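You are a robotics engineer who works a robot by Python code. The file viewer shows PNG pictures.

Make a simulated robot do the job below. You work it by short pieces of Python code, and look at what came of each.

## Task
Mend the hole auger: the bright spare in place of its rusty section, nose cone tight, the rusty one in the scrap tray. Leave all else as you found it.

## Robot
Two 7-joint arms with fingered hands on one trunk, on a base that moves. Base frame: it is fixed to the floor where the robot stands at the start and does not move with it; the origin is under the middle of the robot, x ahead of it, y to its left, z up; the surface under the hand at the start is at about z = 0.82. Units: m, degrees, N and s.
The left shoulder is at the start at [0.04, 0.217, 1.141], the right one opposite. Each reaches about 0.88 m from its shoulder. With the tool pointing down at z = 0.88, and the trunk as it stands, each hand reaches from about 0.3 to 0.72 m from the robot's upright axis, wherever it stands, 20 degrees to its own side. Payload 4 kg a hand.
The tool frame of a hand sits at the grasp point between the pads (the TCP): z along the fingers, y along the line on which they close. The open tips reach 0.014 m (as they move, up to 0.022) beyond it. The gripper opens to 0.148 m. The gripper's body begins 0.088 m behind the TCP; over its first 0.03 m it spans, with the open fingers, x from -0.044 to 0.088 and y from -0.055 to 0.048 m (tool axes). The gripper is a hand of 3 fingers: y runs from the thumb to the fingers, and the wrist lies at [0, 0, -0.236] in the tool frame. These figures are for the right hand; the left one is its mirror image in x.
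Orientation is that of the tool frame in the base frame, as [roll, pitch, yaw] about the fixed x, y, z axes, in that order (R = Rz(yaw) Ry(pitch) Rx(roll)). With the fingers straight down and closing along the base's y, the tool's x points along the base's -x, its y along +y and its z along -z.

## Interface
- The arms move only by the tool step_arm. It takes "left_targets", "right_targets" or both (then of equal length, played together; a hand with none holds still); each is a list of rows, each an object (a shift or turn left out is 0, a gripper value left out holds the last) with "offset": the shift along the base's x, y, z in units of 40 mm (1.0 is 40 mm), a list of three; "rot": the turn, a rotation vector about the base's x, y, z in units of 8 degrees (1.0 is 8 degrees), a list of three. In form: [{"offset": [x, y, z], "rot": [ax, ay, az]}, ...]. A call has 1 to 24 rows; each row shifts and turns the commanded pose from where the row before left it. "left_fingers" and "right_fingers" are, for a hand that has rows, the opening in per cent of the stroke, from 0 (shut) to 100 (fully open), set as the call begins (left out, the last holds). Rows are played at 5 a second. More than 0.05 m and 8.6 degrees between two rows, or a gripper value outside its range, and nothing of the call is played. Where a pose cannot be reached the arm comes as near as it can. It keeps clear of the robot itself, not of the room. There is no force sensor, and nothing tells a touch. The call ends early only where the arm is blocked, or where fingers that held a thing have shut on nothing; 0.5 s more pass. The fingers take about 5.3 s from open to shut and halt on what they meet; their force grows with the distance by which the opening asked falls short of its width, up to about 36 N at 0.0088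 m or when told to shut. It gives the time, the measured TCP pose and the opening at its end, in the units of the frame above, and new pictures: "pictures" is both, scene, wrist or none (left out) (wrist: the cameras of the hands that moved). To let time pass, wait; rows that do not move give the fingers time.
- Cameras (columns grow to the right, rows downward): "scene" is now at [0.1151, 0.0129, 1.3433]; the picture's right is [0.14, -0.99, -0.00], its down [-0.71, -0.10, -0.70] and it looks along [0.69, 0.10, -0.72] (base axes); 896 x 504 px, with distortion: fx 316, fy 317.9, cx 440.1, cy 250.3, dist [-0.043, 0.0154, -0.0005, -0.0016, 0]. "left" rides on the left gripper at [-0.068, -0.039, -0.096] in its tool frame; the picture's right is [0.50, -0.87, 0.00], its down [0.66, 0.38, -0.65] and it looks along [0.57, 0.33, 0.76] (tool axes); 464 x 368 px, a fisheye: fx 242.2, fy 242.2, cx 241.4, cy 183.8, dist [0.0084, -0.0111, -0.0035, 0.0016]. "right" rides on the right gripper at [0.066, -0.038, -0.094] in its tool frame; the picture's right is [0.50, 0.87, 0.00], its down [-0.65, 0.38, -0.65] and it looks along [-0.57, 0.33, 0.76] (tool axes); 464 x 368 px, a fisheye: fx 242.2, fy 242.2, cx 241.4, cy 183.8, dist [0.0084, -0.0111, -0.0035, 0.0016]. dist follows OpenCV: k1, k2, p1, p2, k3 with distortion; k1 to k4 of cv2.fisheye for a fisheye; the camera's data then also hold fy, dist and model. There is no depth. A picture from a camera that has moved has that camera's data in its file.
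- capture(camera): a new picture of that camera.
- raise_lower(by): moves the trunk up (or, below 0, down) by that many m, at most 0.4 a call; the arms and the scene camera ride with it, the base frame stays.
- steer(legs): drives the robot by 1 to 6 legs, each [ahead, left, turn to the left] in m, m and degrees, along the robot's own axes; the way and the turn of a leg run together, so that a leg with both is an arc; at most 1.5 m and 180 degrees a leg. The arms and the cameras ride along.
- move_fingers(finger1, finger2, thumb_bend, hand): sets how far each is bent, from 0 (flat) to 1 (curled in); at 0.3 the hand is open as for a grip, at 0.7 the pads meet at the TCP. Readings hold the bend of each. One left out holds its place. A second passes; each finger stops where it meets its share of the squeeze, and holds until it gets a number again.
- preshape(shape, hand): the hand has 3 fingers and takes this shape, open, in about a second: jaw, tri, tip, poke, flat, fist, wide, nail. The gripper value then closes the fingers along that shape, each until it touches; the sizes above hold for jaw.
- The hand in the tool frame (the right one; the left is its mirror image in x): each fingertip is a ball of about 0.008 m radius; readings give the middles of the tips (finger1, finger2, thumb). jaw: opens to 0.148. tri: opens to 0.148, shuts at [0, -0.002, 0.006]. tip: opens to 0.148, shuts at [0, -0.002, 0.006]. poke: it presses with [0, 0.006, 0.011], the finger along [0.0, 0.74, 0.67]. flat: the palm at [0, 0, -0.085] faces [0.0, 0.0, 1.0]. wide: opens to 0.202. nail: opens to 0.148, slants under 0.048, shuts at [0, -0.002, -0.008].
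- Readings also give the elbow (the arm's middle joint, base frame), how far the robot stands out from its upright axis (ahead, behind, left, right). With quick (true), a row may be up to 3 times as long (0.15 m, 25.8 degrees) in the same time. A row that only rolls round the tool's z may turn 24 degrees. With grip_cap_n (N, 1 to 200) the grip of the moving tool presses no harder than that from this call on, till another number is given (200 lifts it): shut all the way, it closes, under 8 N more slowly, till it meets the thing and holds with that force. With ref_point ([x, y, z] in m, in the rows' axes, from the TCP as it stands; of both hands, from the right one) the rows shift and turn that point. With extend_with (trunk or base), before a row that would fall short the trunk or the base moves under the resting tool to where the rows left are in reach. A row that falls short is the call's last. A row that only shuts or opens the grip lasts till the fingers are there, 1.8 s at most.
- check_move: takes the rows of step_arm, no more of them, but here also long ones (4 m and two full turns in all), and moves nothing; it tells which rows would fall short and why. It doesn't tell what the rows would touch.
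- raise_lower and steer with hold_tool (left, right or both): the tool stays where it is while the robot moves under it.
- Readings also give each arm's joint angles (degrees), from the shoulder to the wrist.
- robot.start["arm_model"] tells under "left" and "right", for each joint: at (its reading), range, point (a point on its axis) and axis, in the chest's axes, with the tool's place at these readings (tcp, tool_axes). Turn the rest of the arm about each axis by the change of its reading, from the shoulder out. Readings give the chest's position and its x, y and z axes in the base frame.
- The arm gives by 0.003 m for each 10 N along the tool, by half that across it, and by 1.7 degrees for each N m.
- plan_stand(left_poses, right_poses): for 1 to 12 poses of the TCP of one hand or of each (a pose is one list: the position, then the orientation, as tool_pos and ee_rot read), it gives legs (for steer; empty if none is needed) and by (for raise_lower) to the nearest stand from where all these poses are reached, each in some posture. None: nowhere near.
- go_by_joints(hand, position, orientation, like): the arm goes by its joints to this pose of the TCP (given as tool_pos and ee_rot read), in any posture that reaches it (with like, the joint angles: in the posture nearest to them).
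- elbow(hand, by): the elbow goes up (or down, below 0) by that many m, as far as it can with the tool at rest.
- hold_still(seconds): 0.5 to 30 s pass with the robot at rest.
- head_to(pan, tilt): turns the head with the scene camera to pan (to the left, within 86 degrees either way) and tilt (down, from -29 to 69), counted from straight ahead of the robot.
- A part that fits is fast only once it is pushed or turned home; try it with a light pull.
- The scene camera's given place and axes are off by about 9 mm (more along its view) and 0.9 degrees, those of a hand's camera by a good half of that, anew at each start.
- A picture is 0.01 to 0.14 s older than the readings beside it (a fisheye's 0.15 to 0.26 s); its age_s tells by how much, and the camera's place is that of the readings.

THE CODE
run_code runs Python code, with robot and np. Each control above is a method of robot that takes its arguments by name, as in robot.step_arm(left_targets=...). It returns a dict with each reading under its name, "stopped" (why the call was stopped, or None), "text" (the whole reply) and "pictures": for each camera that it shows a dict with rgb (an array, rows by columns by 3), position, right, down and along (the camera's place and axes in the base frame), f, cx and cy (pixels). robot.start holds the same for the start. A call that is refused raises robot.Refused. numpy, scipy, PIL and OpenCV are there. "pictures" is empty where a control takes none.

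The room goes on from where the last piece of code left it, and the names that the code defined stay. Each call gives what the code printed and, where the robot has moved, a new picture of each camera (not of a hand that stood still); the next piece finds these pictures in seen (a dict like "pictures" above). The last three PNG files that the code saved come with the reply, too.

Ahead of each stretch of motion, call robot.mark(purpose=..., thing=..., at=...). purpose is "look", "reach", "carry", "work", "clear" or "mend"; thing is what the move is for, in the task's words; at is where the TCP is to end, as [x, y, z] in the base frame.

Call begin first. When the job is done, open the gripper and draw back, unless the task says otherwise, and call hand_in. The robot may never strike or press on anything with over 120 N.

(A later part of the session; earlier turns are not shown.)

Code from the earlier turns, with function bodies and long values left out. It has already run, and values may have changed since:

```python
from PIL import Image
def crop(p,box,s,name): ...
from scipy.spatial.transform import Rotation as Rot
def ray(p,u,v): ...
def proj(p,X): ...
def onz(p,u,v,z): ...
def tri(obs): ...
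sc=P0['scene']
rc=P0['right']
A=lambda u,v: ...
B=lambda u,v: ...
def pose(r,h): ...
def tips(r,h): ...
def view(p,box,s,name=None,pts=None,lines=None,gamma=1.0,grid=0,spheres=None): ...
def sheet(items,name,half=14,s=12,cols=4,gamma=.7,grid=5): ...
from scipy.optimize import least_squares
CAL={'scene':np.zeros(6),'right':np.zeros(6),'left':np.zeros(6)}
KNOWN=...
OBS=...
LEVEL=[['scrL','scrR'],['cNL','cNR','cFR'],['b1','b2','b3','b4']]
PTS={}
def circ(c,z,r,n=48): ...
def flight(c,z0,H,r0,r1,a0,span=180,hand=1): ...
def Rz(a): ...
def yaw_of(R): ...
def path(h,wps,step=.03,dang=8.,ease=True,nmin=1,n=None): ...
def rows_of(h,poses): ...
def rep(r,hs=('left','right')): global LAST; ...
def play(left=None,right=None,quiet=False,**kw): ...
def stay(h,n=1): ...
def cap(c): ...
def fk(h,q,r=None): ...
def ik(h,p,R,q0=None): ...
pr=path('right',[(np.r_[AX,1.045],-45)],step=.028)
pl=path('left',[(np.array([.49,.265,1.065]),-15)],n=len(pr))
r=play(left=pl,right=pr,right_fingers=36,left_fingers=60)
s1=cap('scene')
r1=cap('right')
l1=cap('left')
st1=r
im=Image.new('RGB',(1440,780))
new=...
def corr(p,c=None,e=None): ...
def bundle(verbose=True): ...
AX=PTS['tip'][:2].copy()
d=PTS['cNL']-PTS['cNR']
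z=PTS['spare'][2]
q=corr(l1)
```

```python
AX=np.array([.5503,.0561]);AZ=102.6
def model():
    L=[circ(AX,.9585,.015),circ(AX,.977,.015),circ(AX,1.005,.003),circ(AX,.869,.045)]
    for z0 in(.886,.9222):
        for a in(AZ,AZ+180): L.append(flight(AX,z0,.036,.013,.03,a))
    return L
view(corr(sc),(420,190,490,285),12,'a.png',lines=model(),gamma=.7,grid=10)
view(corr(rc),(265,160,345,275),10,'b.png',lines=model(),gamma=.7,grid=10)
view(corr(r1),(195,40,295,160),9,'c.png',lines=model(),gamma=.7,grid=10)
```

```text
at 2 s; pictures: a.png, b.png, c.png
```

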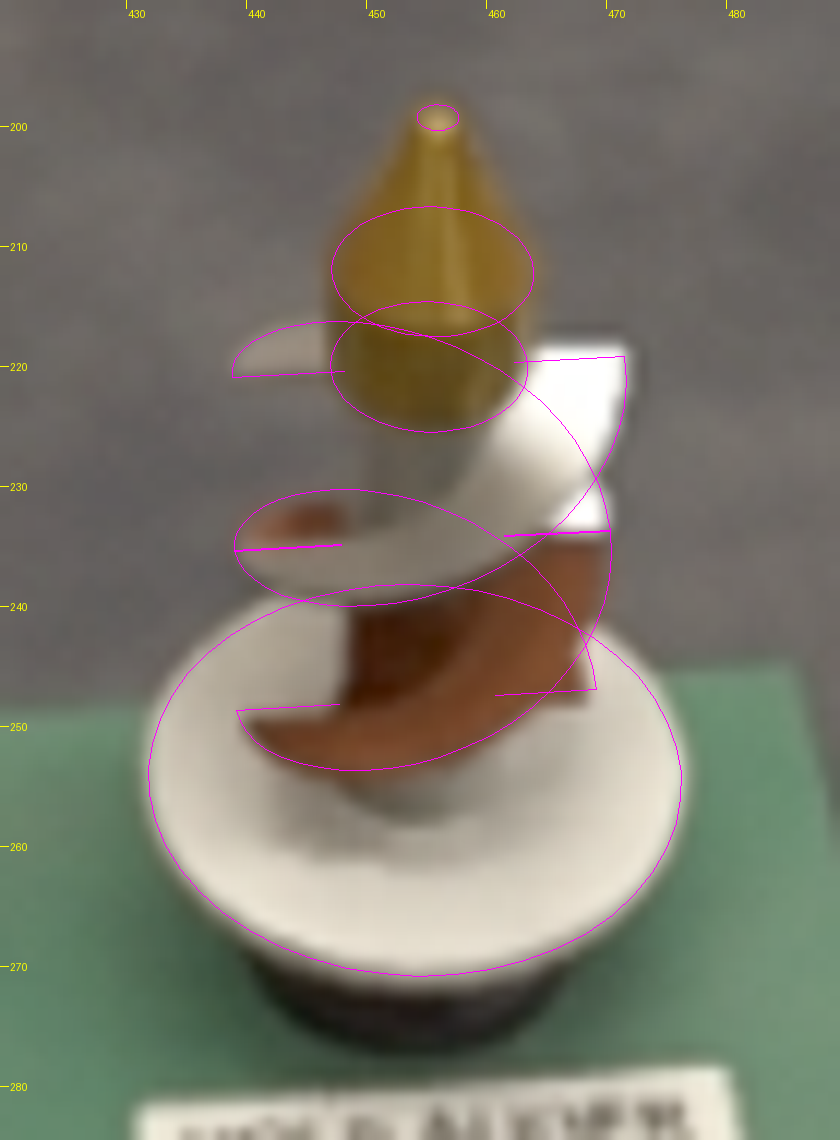

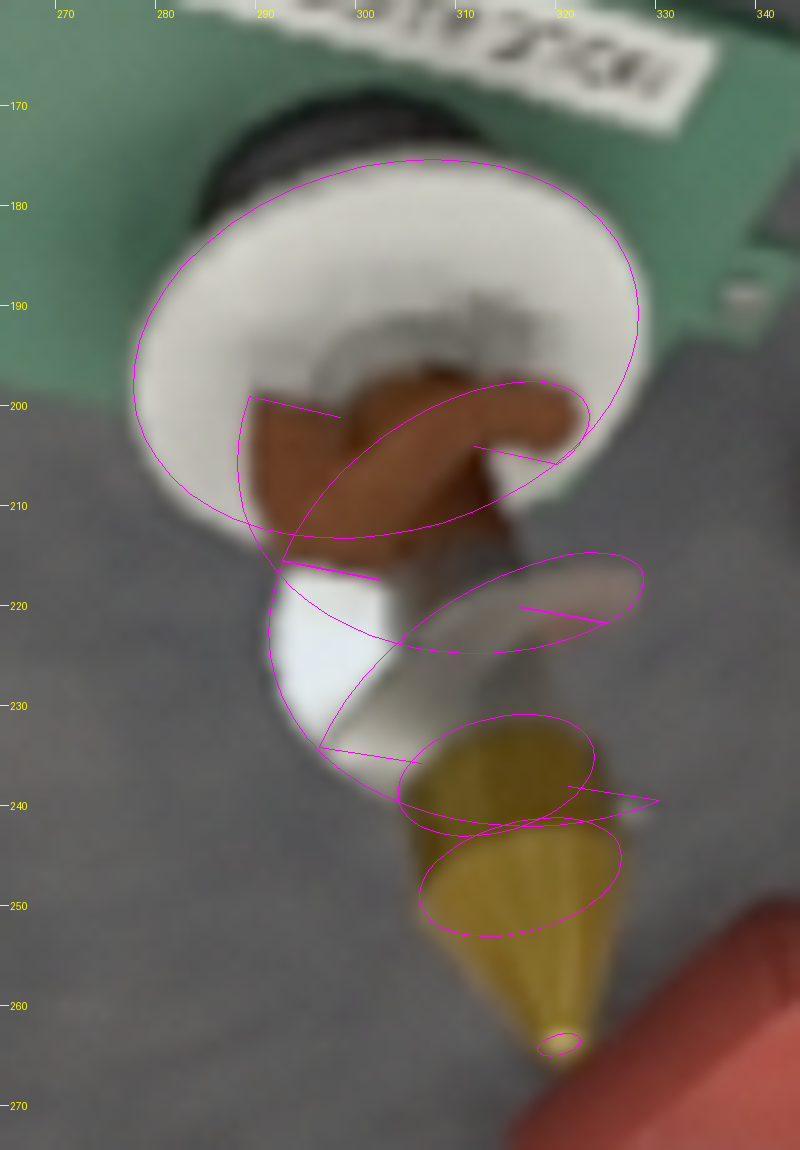

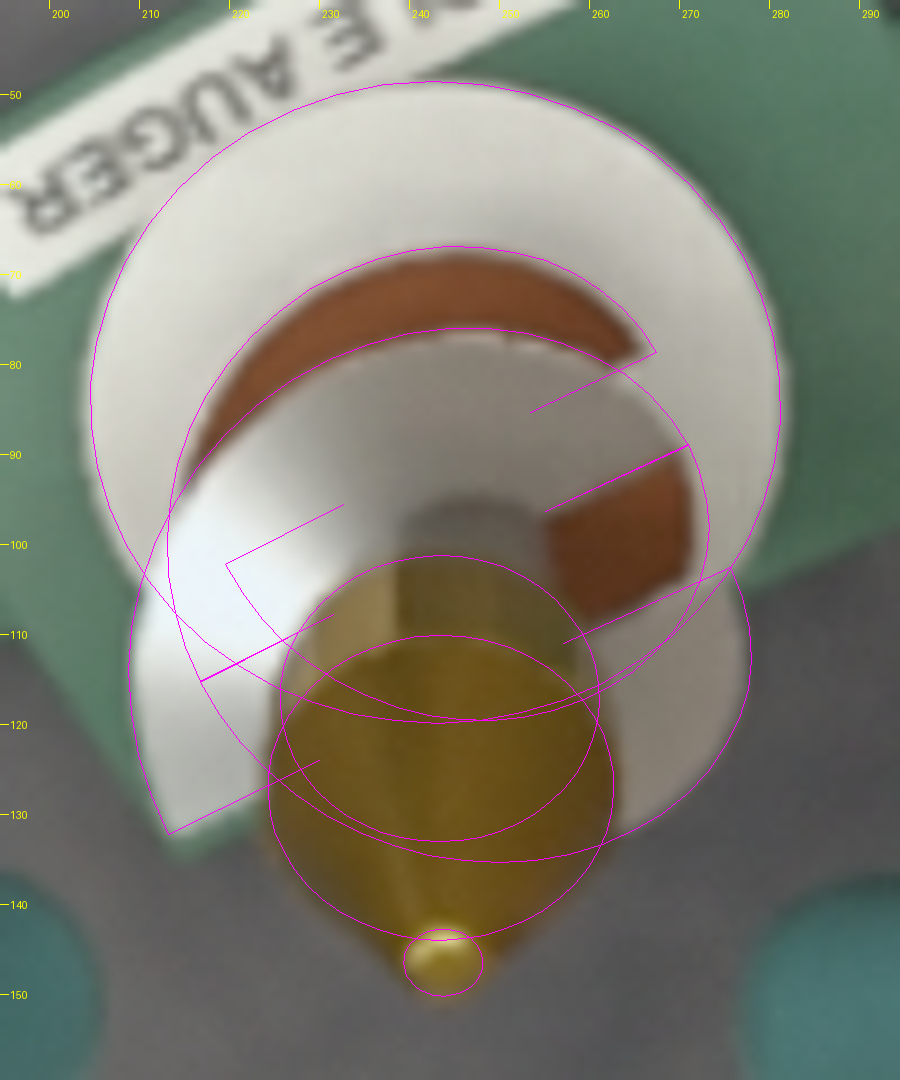

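```python
ZC=.9775
robot.mark(purpose='reach',thing='nose cone',at=[float(AX[0]),float(AX[1]),ZC])
CR=AX-np.array([.0003,0])
r=play(right=path('right',[(np.r_[CR,ZC],-55)],step=.018))
r=play(right=stay('right'),right_fingers=0)
r2=cap('right');s2=cap('scene')
view(corr(r2),(160,70,330,230),6,'a.png',gamma=.7,grid=10,lines=[circ(AX,.96,.015),circ(AX,.978,.015),circ(AX,1.005,.003)],spheres=[(c,.008) for c in tips(r,'right')])
view(corr(s2),(405,170,505,285),9,'b.png',gamma=.7,grid=10)
```

```text
t 4.7 stopped None
right [0.5487 0.0546 0.9774] err mm [-1.3 -1.5 -0.1] yaw -54.9 rerr [-0.27 -0.31  0.1 ] w 0.0526 bend [0.56, 0.56, 0.56] 
   tips [[0.0301, 0.0176, 0.0064], [-0.0302, 0.017, 0.0054], [0.0, -0.0342, 0.0059]] j [93.1, -0.6, -79.7, 65.6, -136.0, 125.4, 167.1]
t 6.4 stopped None
right [0.5473 0.0563 0.9762] err mm [-2.7  0.2 -1.3] yaw -54.8 rerr [-0.3  -0.09  0.2 ] w 0.0261 bend [0.64, 0.63, 0.63] 
   tips [[0.0177, 0.0103, 0.0049], [-0.0189, 0.0108, 0.0053], [0.0, -0.0176, 0.0059]] j [93.0, -0.5, -79.7, 65.8, -136.0, 125.3, 167.2]
at 6 s; pictures: scene, right, a.png, b.png
```

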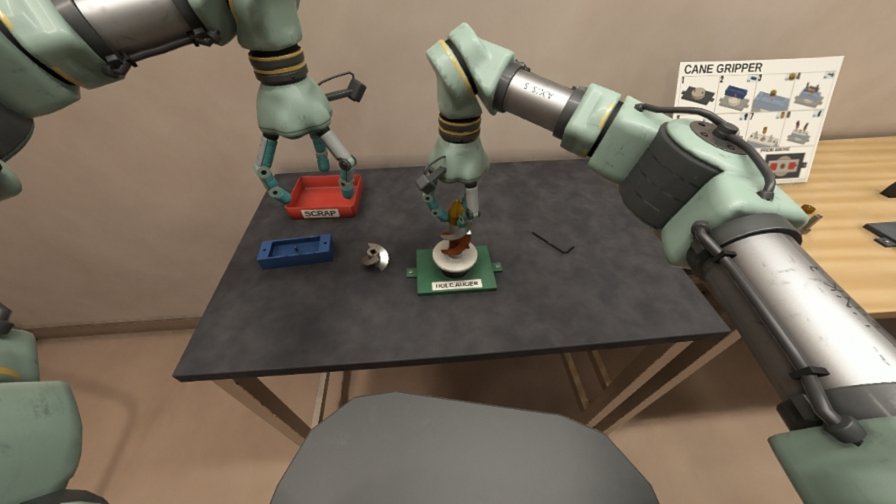

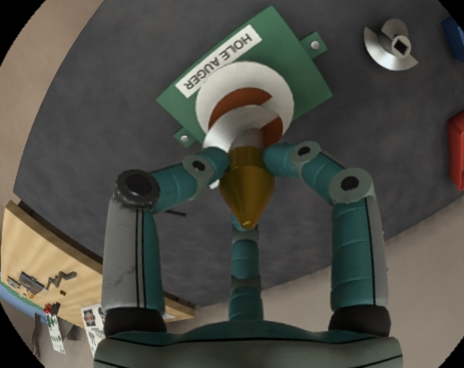

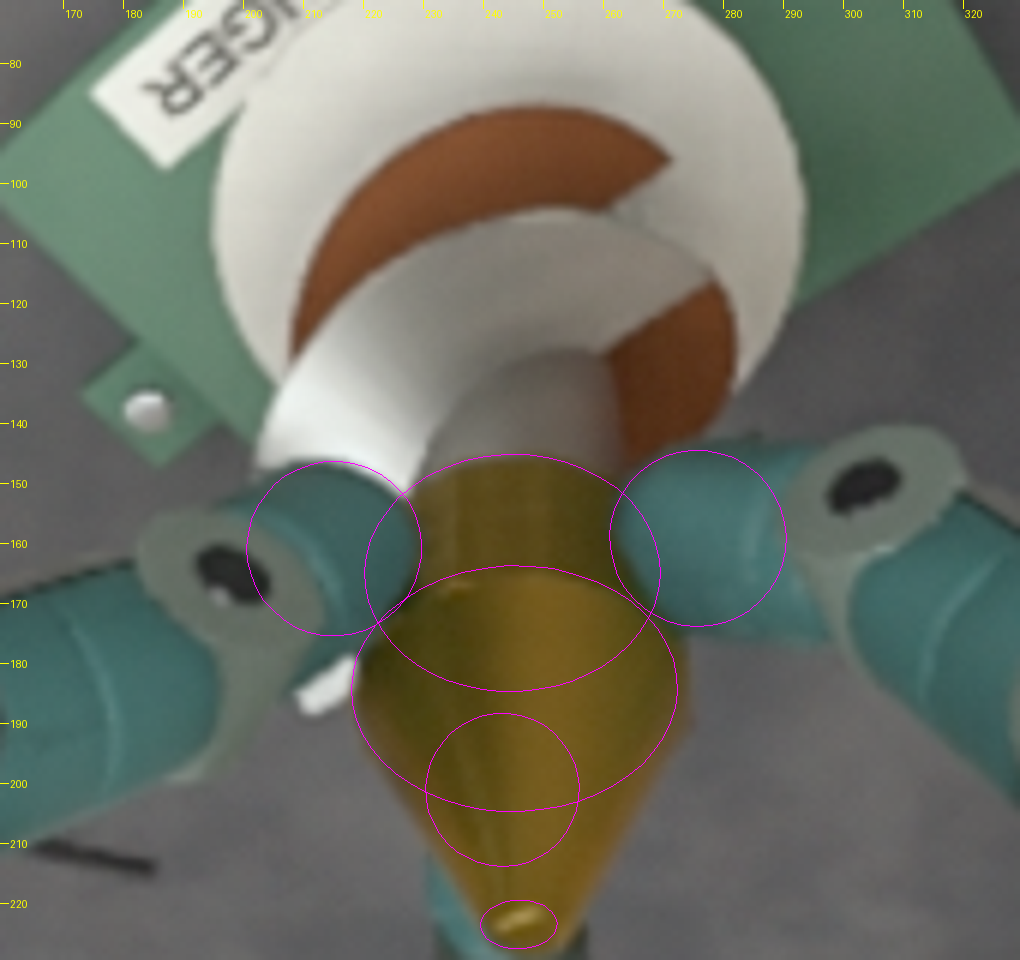

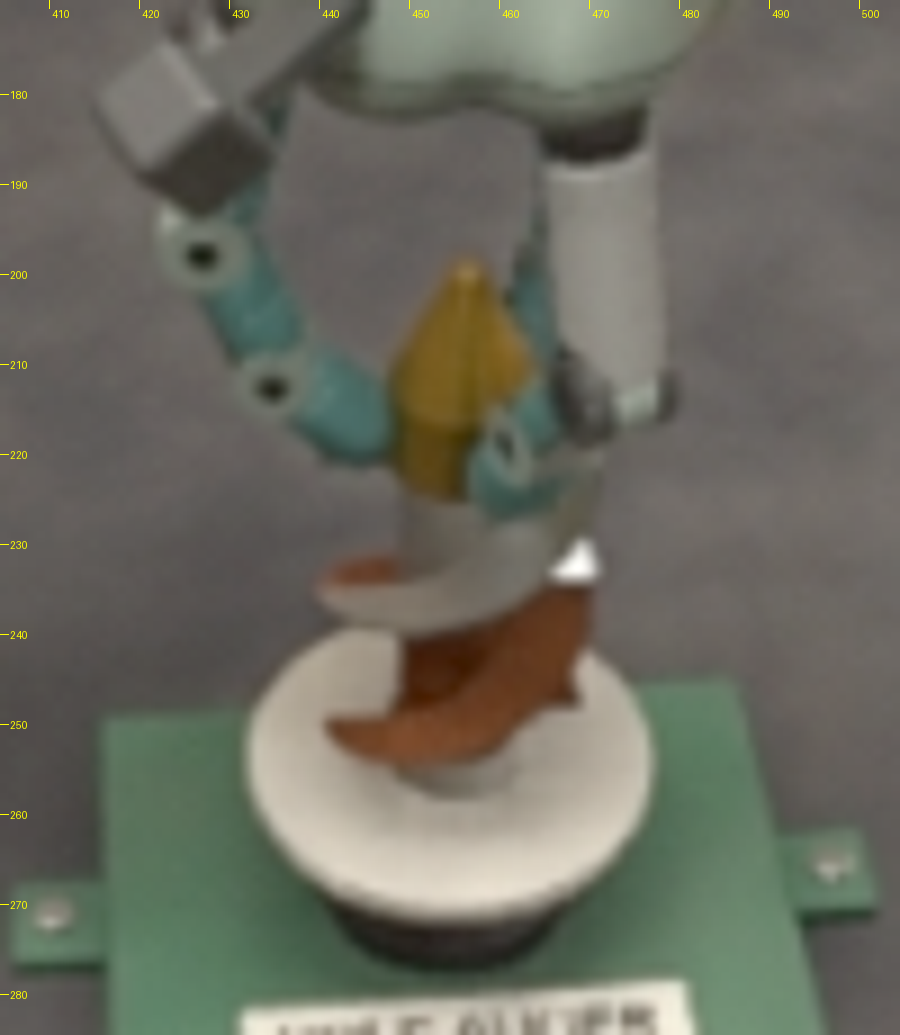

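```python
robot.mark(purpose='work',thing='nose cone',at=[float(AX[0]),float(AX[1]),ZC])
r=play(right=path('right',[(np.r_[CR,ZC+.0002],-20)],dang=7,ease=False))
r3=cap('right');s3=cap('scene')
def model(az=AZ,dz=0,secs=(.883,.921),cone=True):
    L=[circ(AX,.869,.045)]
    if cone: L+=[circ(AX,.96+dz,.015),circ(AX,.978+dz,.015),circ(AX,1.005+dz,.003)]
    for z0 in secs:
        for a in(az,az+180): L.append(flight(AX,z0,.038,.013,.029,a))
    return L
view(corr(r3),(160,70,330,240),6,'a.png',gamma=.7,grid=10,lines=model())
im=Image.new('RGB',(1620,990))
for i,p in enumerate((s1,s2,s3)): im.paste(view(corr(p),(425,175,485,285),9,gamma=.7,grid=10),(540*i,0))
im.save('b.png')
```

```text
t 8.0 stopped None
right [0.5477 0.0559 0.9762] err mm [-2.3 -0.2 -1.5] yaw -20.0 rerr [-0.06  0.13  0.  ] w 0.0266 bend [0.64, 0.63, 0.63] 
   tips [[0.0166, 0.0109, 0.0051], [-0.0185, 0.0103, 0.0047], [0.0, -0.0176, 0.0059]] j [95.4, -0.1, -84.3, 65.5, -128.7, 120.3, 134.9]
at 8 s; pictures: scene, right, a.png, b.png
```

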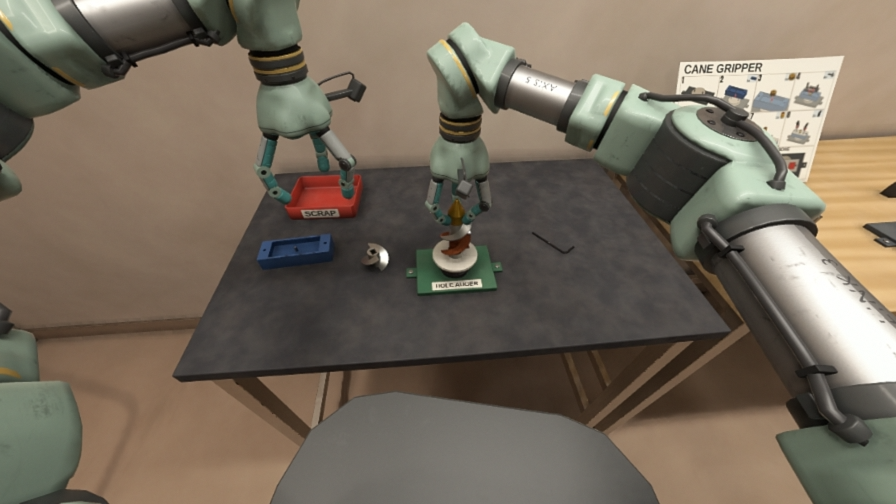

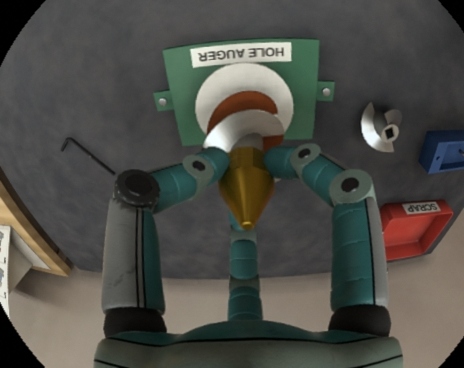

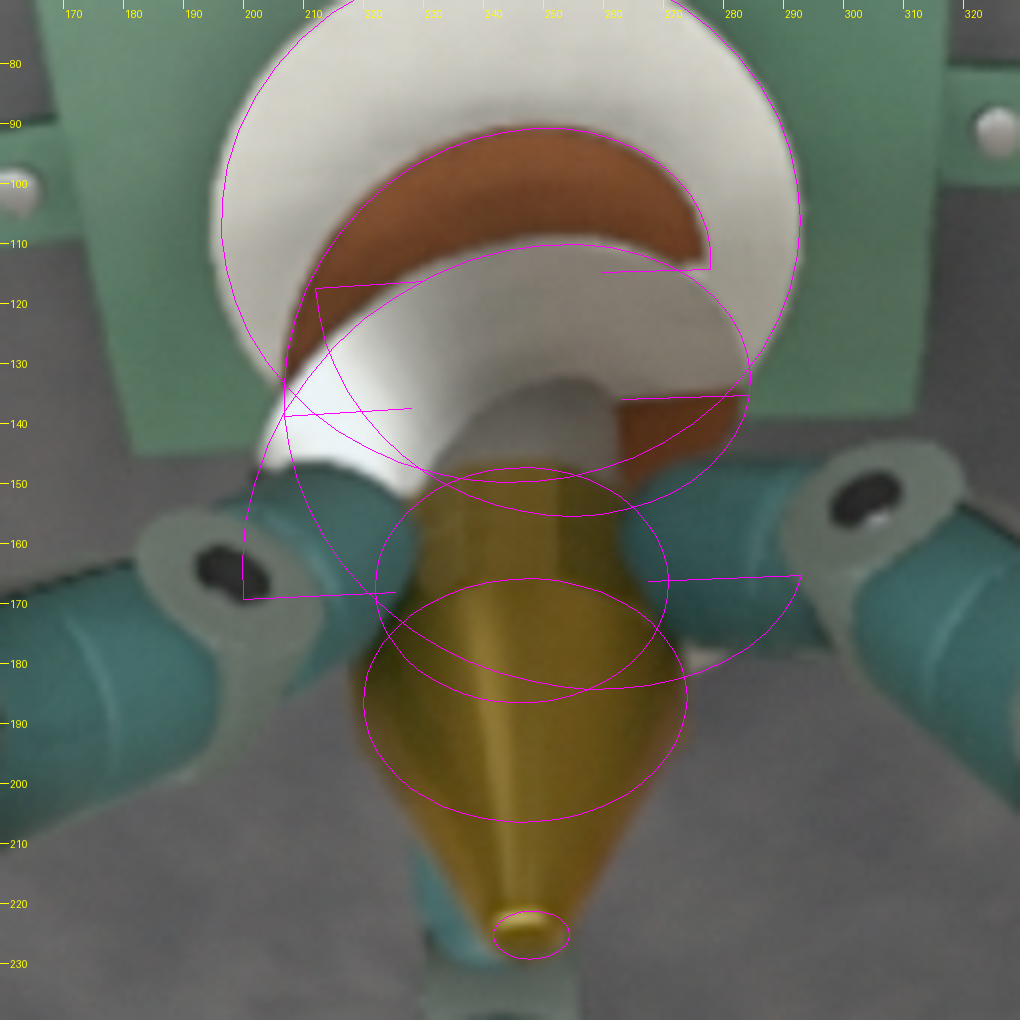

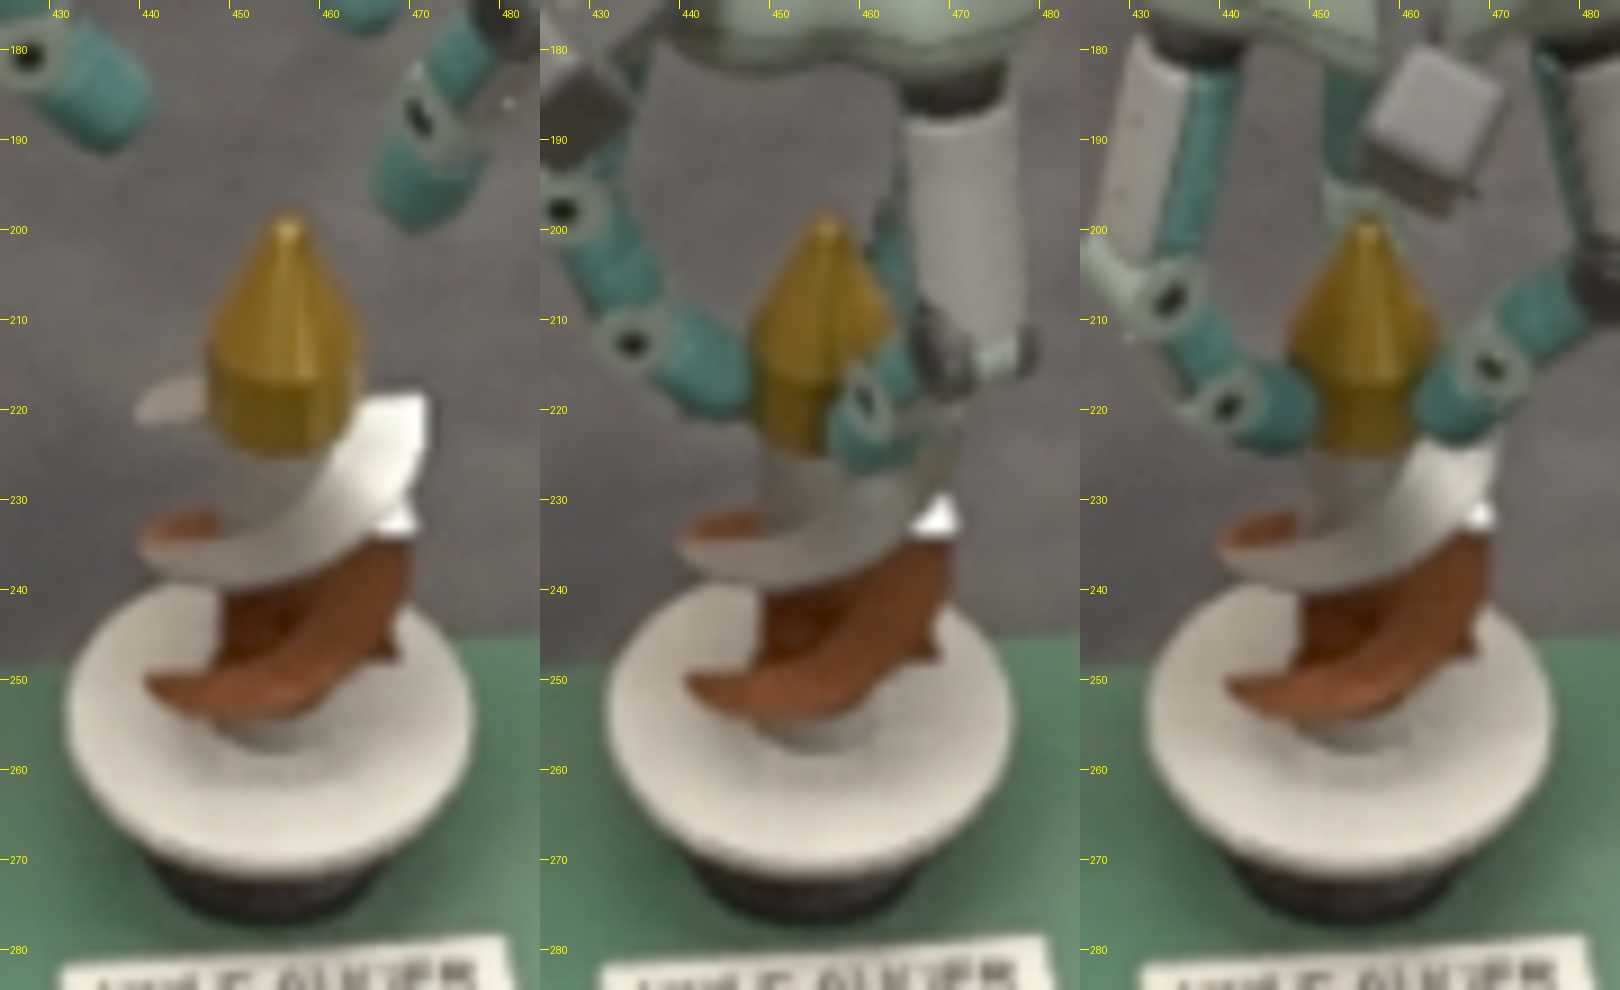

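```python
print(r['robot x, y, heading'],r['chest position'],st1['robot x, y, heading'],st1['chest position'])
CR=np.array([.5492,.0561])
robot.mark(purpose='work',thing='nose cone',at=[float(CR[0]),float(CR[1]),ZC+.0012])
try:
    r=play(right=path('right',[(np.r_[CR,ZC+.0012],106)],dang=18,ease=False))
except robot.Refused as e:
    print('refused',e)
    r=play(right=path('right',[(np.r_[CR,ZC+.0012],106)],dang=8.4,ease=False))
r4=cap('right');s4=cap('scene')
im=Image.new('RGB',(1440,1020))
for i,p in enumerate((r3,r4)): im.paste(view(corr(p),(185,70,305,240),6,gamma=.7,grid=10),(720*i,0))
im.save('a.png')
im=Image.new('RGB',(1620,990))
for i,p in enumerate((s1,s3,s4)): im.paste(view(corr(p),(425,175,485,285),9,gamma=.7,grid=10),(540*i,0))
im.save('b.png')
print(r['robot x, y, heading'],r['chest position'])
```

```text
[0.0001, 0.0, -0.1] [0.0052, 0.0017, 1.1399] [0.0001, 0.0, -0.1] [0.0051, 0.0017, 1.1399]
t 10.1 stopped None
right [0.5505 0.0562 0.9761] err mm [ 1.3  0.1 -2.6] yaw 106.4 rerr [ 0.22 -0.04  0.4 ] w 0.0268 bend [0.64, 0.64, 0.63] 
   tips [[0.0181, 0.0097, 0.0059], [-0.0182, 0.0113, 0.0048], [0.0003, -0.0187, 0.005]] j [101.5, -0.1, -95.2, 65.5, -112.8, 109.0, 13.5]
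[0.0001, 0.0001, -0.1] [0.0073, 0.0024, 1.1396]
at 10 s; pictures: scene, right, a.png, b.png
```

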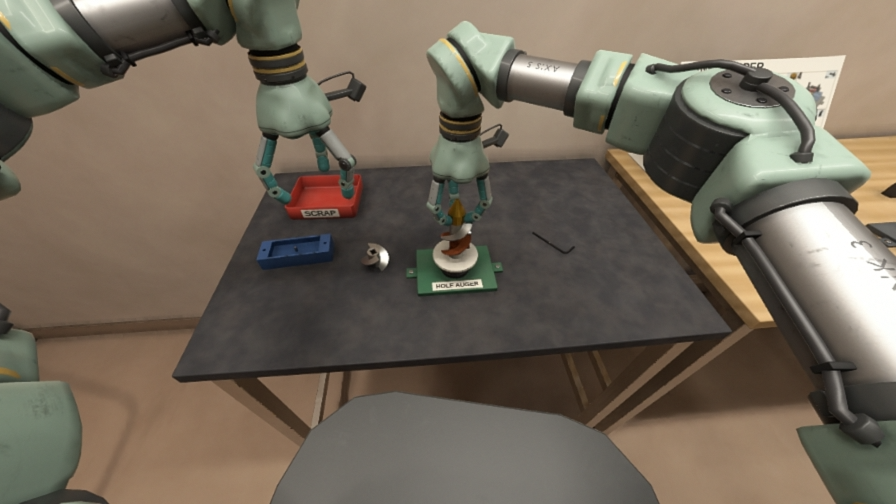

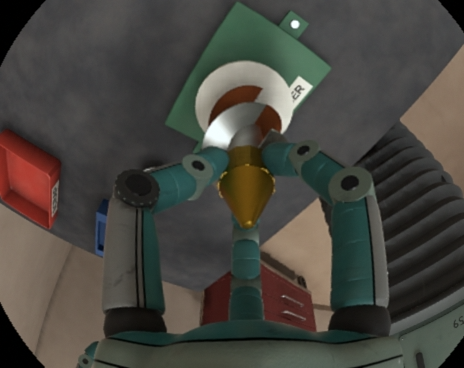

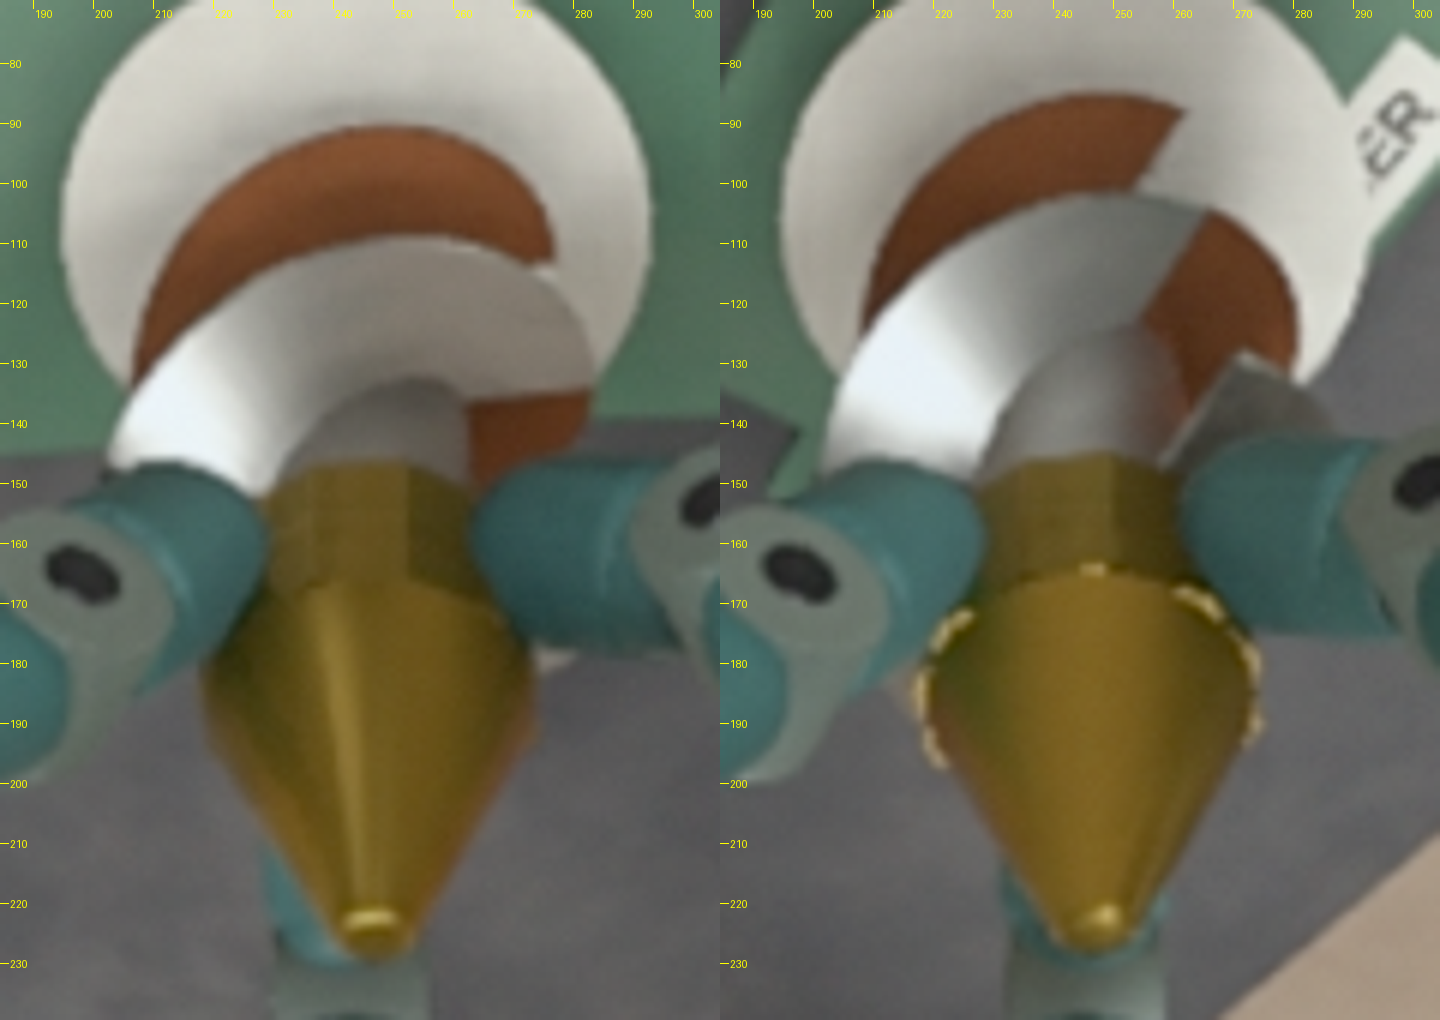

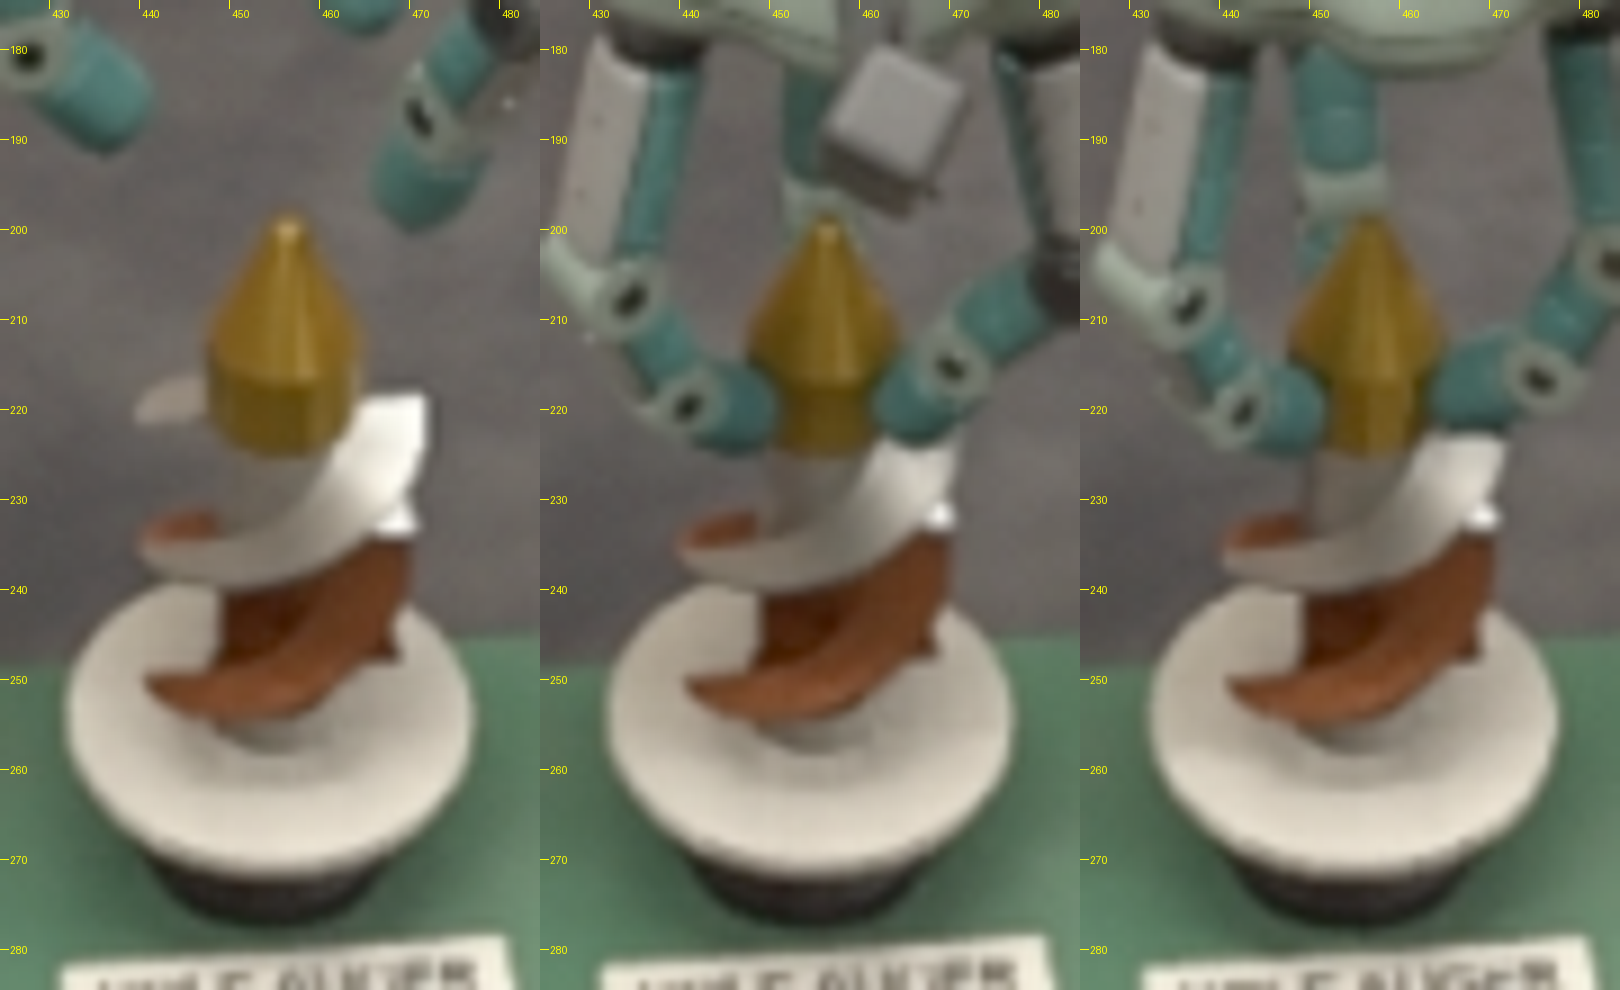

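```python
robot.mark(purpose='work',thing='nose cone',at=[float(CR[0]),float(CR[1]),ZC+.0018])
r=play(right=path('right',[(np.r_[CR,ZC+.0018],280)],dang=20,ease=False))
r5=cap('right');s5=cap('scene')
def side(ps,box,s,name,**kw):
    w,h=int((box[2]-box[0])*s),int((box[3]-box[1])*s);im=Image.new('RGB',(w*len(ps),h))
    for i,p in enumerate(ps): im.paste(view(corr(p),box,s,gamma=.7,grid=10,**kw),(w*i,0))
    im.save(name)
side((r4,r5),(185,70,305,240),6,'a.png');side((s1,s4,s5),(425,175,485,285),9,'b.png')
print(r['robot x, y, heading'],r['chest position'])
```

```text
t 13.2 stopped None
right [0.5473 0.0553 0.9773] err mm [-1.9 -0.8 -2. ] yaw -80.2 rerr [-0.03  0.2  -0.2 ] w 0.0267 bend [0.64, 0.64, 0.63] 
   tips [[0.0178, 0.0108, 0.0044], [-0.0182, 0.0113, 0.0048], [-0.0003, -0.0173, 0.0047]] j [107.2, -1.3, -106.2, 65.4, -97.9, 99.6, -157.7]
[0.0001, 0.0, -0.1] [0.0074, 0.0015, 1.139]
at 13 s; pictures: scene, right, a.png, b.png
```

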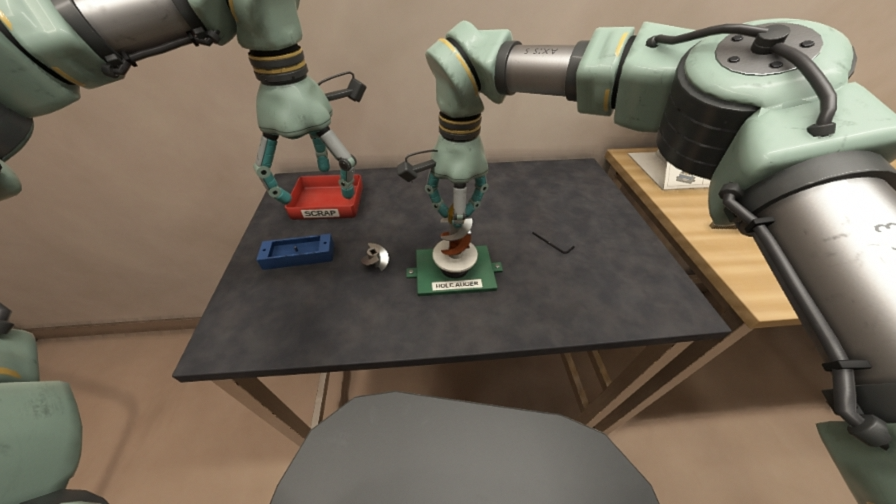

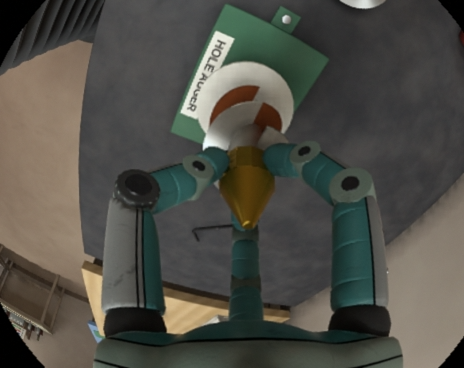

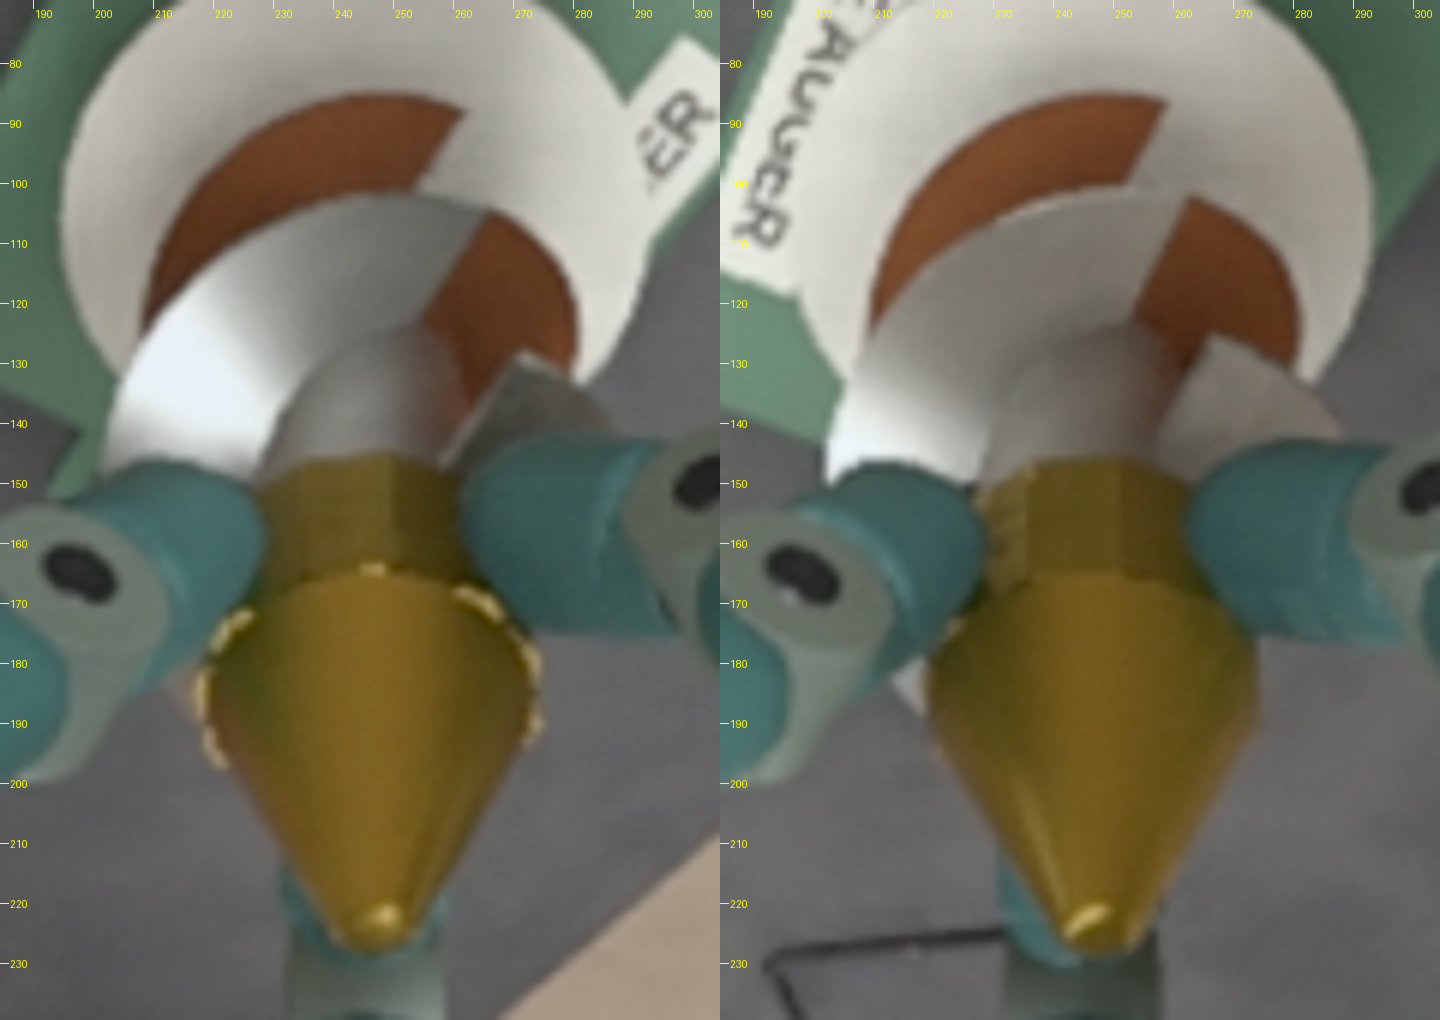

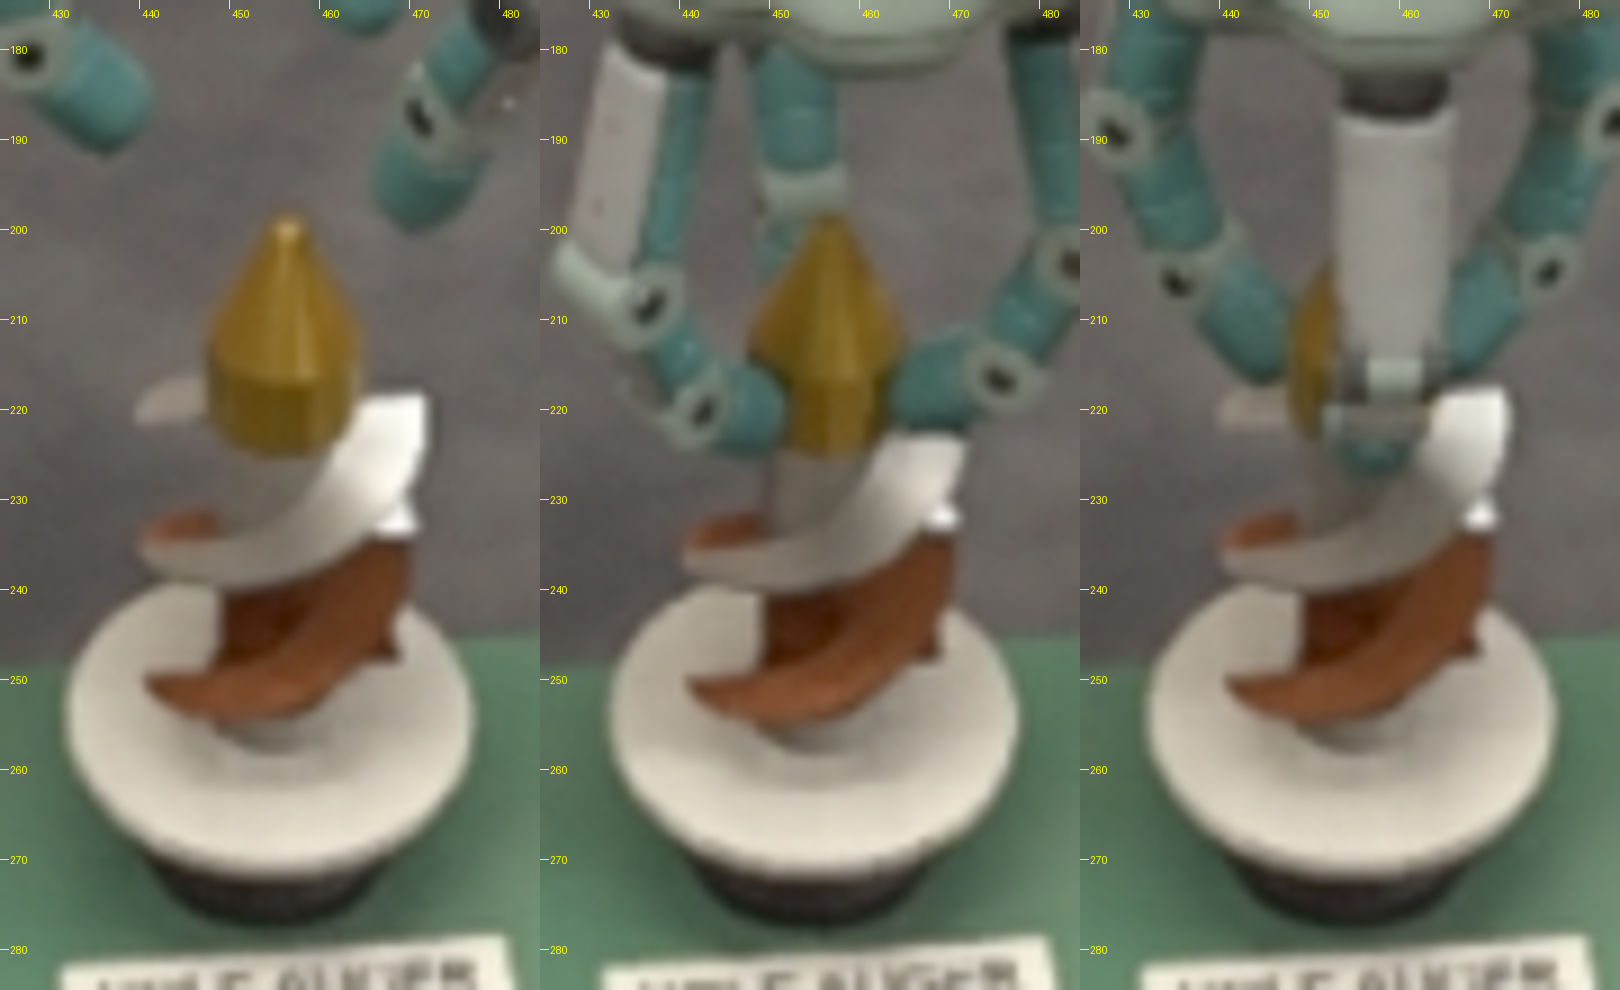

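```python
CR=np.array([.549,.0562])
robot.mark(purpose='reach',thing='nose cone',at=[float(CR[0]),float(CR[1]),ZC+.0015])
r=play(right=stay('right',2)+path('right',[(np.r_[CR,ZC+.0015],-50)],dang=23,ease=False),right_fingers=29)
r6=cap('right');s6=cap('scene')
r=play(right=stay('right'),right_fingers=0)
robot.mark(purpose='work',thing='nose cone',at=[float(CR[0]),float(CR[1]),ZC+.004])
r=play(right=path('right',[(np.r_[CR,ZC+.004],280)],dang=20,ease=False))
r7=cap('right');s7=cap('scene')
side((r2,r6),(185,70,305,240),6,'a.png');side((s1,s6,s7),(425,175,485,285),9,'b.png');side((r5,r7),(185,70,305,240),6,'c.png')
```

```text
t 18.9 stopped None
right [0.549  0.0547 0.9793] err mm [ 0.  -1.5  0.3] yaw -50.0 rerr [-0.05  0.22  0.  ] w 0.0436 bend [0.58, 0.58, 0.58] 
   tips [[0.0254, 0.0146, 0.0055], [-0.0264, 0.0155, 0.0053], [-0.0001, -0.029, 0.0063]] j [94.0, -0.4, -81.0, 65.1, -133.4, 124.0, 162.6]
t 21.0 stopped None
right [0.548  0.055  0.9787] err mm [-1.  -1.2 -0.3] yaw -50.0 rerr [0.09 0.21 0.  ] w 0.0271 bend [0.63, 0.64, 0.63] 
   tips [[0.019, 0.0106, 0.0052], [-0.0179, 0.0105, 0.0061], [0.0004, -0.019, 0.0049]] j [93.9, -0.4, -81.0, 65.3, -133.5, 123.9, 162.6]
t 25.1 stopped None
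right [0.5491 0.055  0.9793] err mm [ 0.1 -1.2 -2.2] yaw -79.9 rerr [-0.18 -0.13  0.1 ] w 0.0269 bend [0.63, 0.63, 0.63] 
   tips [[0.0179, 0.0093, 0.0054], [-0.0166, 0.0115, 0.0059], [0.0004, -0.019, 0.0049]] j [107.4, -1.3, -106.1, 65.6, -98.4, 99.7, -157.6]
at 25 s; pictures: scene, a.png, b.png, c.png
```

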